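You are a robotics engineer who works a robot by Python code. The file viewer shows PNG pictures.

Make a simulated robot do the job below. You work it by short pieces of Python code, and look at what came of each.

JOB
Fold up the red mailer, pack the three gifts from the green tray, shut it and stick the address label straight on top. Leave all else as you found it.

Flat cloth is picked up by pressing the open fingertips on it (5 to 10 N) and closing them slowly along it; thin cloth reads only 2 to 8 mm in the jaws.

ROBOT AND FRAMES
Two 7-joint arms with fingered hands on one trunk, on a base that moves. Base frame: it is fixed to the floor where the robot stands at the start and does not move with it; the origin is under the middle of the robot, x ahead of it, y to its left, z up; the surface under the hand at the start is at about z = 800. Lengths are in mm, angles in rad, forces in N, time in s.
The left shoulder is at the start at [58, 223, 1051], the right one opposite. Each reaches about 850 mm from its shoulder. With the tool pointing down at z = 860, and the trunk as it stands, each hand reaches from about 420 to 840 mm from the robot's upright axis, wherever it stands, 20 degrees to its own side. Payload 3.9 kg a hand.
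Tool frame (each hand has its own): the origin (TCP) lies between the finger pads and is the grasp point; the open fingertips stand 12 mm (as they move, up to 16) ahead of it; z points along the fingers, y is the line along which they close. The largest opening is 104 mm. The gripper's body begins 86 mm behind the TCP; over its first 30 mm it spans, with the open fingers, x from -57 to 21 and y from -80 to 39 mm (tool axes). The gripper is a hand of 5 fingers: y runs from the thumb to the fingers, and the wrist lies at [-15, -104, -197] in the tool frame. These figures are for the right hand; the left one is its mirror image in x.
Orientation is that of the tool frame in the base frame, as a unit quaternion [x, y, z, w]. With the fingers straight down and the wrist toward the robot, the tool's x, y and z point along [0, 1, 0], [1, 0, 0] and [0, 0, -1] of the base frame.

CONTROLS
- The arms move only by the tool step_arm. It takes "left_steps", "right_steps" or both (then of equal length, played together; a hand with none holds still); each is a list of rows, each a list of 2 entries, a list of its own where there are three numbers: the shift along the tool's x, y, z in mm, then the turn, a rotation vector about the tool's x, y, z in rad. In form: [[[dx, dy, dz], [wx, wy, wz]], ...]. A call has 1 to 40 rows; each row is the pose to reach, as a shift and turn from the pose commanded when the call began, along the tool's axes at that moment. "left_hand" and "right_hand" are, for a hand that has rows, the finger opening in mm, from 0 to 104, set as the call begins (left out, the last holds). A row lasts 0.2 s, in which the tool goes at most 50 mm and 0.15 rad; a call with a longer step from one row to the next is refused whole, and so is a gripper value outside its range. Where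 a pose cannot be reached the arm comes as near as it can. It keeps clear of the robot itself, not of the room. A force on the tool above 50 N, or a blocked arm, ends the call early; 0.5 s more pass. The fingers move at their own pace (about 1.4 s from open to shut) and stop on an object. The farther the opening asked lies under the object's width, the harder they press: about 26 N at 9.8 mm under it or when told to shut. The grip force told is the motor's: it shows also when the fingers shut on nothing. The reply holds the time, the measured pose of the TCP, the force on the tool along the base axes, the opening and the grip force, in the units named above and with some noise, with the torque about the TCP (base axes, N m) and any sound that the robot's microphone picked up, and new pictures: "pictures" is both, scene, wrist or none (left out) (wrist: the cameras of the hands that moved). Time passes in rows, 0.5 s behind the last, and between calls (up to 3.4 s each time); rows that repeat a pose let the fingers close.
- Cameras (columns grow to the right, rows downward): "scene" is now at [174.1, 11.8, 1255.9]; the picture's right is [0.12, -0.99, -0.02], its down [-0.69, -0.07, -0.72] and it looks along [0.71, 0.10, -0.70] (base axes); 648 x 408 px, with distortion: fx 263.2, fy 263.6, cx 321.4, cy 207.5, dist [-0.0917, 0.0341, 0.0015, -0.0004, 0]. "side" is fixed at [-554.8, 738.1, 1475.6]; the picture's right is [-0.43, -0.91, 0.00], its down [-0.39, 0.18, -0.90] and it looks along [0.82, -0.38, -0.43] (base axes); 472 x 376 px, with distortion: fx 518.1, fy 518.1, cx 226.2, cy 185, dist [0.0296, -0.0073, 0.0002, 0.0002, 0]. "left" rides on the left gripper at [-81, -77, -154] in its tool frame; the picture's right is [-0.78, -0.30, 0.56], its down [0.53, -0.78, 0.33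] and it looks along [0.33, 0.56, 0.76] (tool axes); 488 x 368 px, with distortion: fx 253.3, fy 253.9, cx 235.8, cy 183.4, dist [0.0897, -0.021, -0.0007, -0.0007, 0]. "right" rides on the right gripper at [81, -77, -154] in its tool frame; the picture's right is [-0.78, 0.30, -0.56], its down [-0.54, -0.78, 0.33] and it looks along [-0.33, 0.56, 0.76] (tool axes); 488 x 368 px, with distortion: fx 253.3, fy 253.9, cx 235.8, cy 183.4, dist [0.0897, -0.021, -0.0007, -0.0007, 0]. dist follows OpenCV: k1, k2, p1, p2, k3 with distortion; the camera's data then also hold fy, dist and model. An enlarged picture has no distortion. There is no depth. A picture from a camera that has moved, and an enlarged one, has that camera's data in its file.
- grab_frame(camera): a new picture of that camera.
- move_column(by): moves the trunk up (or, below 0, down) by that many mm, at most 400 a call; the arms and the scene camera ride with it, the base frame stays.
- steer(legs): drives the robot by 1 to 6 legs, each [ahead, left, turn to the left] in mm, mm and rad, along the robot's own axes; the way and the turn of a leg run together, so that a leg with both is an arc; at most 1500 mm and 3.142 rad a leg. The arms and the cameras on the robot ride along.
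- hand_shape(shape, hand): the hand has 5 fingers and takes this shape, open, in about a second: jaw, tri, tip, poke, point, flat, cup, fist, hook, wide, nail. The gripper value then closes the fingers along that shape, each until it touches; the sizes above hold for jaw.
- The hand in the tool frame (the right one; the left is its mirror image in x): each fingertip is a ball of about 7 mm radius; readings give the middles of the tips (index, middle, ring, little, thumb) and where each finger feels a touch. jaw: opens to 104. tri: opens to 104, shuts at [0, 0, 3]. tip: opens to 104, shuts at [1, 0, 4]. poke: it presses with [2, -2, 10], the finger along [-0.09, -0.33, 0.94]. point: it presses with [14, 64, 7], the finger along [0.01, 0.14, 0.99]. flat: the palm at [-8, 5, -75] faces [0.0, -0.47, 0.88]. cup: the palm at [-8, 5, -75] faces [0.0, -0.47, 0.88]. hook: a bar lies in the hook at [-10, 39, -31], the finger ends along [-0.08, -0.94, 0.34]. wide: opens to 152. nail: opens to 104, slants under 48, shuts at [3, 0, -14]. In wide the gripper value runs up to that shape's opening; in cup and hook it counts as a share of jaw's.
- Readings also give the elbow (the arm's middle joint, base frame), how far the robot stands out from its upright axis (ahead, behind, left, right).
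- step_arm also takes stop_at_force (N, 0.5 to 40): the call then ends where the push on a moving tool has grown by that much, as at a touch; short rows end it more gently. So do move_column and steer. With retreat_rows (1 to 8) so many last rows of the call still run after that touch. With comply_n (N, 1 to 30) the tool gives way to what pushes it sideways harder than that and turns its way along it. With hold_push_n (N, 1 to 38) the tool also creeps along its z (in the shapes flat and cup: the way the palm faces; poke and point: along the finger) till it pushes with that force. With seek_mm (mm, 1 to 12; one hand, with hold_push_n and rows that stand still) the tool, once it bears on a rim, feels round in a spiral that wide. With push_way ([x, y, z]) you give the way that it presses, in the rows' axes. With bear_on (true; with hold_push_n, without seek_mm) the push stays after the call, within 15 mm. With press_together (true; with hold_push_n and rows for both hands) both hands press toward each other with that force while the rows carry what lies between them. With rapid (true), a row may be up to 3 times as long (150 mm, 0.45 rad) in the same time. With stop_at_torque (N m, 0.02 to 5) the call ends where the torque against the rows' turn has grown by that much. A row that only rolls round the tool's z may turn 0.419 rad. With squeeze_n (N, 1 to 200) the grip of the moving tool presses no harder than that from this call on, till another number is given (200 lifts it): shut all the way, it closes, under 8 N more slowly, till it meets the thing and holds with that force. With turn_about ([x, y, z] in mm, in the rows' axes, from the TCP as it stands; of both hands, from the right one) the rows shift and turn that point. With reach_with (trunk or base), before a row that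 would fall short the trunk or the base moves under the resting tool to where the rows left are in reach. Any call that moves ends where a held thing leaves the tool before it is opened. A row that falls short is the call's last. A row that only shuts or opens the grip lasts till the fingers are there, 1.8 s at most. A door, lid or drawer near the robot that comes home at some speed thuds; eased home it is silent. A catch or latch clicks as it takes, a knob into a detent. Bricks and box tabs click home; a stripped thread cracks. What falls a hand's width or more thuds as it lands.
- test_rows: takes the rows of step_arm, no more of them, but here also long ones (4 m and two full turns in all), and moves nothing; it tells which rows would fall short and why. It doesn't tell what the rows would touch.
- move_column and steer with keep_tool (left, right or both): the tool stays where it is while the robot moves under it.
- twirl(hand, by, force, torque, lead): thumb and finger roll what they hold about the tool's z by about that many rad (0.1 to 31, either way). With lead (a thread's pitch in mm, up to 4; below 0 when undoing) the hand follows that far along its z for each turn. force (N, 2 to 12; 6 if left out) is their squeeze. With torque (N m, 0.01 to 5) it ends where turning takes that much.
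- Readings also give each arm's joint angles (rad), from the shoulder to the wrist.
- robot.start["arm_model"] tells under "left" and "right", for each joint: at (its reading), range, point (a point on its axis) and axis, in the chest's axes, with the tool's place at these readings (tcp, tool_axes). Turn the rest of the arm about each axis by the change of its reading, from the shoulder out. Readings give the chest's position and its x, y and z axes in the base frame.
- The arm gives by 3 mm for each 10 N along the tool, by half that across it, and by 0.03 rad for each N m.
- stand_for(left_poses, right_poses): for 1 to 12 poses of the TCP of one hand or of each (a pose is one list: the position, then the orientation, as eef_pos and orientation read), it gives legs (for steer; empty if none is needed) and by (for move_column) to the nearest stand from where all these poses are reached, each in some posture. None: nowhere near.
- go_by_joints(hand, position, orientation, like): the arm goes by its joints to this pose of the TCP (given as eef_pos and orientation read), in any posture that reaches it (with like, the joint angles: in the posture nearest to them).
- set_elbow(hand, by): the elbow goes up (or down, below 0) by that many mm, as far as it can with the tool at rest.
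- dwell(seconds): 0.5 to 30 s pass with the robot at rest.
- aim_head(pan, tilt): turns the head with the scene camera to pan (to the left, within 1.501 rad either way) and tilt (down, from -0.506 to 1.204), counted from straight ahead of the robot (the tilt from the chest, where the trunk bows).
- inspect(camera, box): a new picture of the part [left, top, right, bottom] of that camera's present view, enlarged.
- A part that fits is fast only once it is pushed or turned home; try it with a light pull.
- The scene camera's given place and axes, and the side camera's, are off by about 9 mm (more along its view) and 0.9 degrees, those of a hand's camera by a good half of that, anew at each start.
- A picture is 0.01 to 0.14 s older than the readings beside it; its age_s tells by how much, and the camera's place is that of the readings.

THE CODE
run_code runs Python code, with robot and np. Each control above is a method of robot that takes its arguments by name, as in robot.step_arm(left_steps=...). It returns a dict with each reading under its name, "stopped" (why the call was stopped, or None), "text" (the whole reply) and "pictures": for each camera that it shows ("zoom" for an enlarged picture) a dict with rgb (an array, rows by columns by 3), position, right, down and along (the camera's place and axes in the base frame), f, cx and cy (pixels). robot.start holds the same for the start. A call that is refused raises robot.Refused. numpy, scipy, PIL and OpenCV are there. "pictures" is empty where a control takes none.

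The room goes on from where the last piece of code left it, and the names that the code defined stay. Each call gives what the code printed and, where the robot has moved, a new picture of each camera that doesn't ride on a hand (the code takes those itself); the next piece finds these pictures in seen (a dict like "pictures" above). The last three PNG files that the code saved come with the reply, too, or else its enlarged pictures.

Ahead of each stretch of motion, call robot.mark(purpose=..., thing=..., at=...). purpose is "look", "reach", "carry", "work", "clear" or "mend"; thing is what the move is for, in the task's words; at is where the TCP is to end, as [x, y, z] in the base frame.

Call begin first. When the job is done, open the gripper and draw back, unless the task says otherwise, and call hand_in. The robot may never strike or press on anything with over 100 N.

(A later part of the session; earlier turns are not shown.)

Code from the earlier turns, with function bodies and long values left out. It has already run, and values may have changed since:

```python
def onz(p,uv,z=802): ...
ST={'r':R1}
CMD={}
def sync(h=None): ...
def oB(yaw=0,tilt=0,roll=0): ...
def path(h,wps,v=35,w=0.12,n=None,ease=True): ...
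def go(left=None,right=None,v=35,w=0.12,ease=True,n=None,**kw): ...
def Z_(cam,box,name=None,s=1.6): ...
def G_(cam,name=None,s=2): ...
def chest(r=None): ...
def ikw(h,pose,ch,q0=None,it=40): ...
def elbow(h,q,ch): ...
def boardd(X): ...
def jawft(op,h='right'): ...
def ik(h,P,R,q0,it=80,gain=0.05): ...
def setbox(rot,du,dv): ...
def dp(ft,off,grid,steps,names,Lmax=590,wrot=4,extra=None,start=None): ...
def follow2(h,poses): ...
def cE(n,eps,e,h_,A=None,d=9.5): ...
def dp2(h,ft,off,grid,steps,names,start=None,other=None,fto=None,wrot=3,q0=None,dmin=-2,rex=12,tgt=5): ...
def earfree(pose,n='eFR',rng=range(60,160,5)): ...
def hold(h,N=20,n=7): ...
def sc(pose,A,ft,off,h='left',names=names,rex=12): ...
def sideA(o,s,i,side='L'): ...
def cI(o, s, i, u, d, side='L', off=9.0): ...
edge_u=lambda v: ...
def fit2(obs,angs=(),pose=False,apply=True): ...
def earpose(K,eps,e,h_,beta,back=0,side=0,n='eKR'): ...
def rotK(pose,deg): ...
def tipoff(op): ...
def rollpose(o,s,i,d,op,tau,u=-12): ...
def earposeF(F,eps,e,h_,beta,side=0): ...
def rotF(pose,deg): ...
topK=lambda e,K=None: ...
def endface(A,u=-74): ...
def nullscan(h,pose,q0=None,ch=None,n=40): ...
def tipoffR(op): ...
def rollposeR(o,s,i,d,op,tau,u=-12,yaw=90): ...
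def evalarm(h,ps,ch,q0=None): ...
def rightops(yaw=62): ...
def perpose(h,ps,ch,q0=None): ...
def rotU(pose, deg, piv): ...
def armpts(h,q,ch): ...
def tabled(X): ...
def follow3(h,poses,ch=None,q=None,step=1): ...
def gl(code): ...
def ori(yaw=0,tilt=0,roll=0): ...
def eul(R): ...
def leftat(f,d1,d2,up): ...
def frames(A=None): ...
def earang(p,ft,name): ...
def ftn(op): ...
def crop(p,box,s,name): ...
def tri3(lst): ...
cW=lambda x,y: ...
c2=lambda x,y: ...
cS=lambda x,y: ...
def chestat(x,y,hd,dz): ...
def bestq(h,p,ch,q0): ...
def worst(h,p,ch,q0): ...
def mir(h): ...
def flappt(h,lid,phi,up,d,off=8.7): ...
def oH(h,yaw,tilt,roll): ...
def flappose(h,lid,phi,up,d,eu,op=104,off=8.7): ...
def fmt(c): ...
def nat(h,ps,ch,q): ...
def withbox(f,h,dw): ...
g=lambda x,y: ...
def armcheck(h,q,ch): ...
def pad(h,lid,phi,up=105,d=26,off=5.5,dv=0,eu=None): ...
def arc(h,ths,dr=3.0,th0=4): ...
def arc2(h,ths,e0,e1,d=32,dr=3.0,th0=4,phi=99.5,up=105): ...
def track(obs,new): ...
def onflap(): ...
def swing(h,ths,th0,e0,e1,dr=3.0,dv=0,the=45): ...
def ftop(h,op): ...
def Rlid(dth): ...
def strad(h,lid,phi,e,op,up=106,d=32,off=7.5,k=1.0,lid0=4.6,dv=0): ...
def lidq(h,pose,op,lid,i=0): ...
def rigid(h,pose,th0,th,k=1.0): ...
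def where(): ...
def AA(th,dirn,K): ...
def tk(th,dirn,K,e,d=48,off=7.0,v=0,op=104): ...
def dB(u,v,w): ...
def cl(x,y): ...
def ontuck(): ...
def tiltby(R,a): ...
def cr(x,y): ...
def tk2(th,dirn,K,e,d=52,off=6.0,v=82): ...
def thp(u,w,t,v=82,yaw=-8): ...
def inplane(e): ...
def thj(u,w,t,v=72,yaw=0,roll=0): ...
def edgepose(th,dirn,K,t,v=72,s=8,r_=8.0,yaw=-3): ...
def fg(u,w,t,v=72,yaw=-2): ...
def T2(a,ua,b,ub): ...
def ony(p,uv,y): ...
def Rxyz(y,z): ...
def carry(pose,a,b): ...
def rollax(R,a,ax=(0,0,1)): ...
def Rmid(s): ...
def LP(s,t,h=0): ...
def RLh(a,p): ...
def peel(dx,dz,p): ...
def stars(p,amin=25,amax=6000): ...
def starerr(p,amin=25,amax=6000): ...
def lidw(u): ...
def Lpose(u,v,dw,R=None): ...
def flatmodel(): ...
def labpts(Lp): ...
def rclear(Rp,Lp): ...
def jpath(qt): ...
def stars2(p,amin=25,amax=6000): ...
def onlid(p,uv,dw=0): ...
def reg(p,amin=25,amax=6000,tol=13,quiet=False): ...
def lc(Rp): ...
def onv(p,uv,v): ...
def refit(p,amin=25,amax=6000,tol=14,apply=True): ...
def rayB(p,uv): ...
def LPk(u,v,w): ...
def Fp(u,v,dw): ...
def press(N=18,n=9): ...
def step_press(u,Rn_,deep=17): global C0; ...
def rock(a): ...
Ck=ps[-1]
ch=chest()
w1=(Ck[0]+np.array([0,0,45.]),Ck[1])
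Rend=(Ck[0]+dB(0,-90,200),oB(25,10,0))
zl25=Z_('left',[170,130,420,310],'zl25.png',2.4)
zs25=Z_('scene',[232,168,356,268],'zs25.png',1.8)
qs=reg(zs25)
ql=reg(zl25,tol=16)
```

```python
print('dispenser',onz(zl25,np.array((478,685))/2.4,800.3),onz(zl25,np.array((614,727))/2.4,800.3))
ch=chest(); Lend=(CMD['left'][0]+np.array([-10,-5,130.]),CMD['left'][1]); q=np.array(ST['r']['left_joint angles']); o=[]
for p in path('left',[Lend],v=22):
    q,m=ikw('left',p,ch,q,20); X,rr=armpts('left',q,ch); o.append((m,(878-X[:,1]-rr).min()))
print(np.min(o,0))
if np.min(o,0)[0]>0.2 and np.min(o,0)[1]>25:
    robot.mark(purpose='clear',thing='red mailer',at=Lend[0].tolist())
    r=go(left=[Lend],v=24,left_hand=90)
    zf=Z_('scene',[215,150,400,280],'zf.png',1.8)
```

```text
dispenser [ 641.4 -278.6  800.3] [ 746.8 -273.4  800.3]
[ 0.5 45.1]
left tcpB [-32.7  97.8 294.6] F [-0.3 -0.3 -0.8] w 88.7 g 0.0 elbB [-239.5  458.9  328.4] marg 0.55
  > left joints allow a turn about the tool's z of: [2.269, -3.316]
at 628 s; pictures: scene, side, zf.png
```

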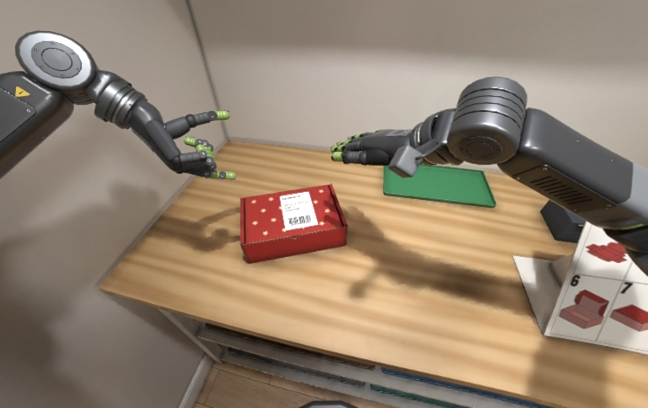

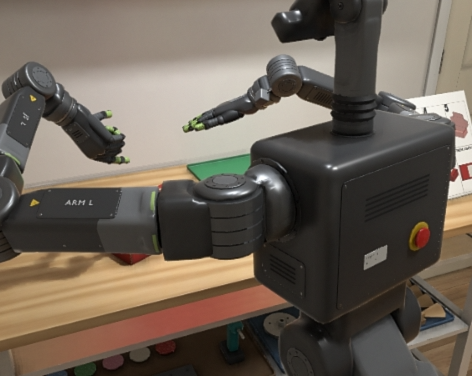

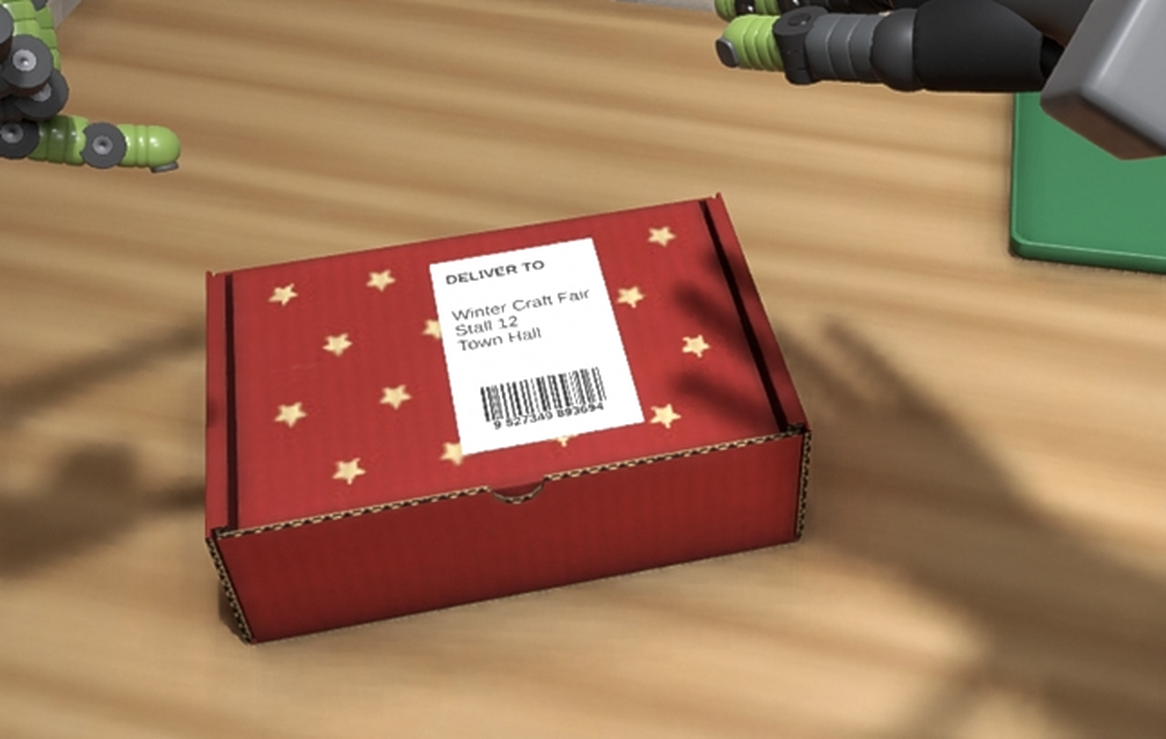

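Request:
hand_in()

```text
Handed in.
```

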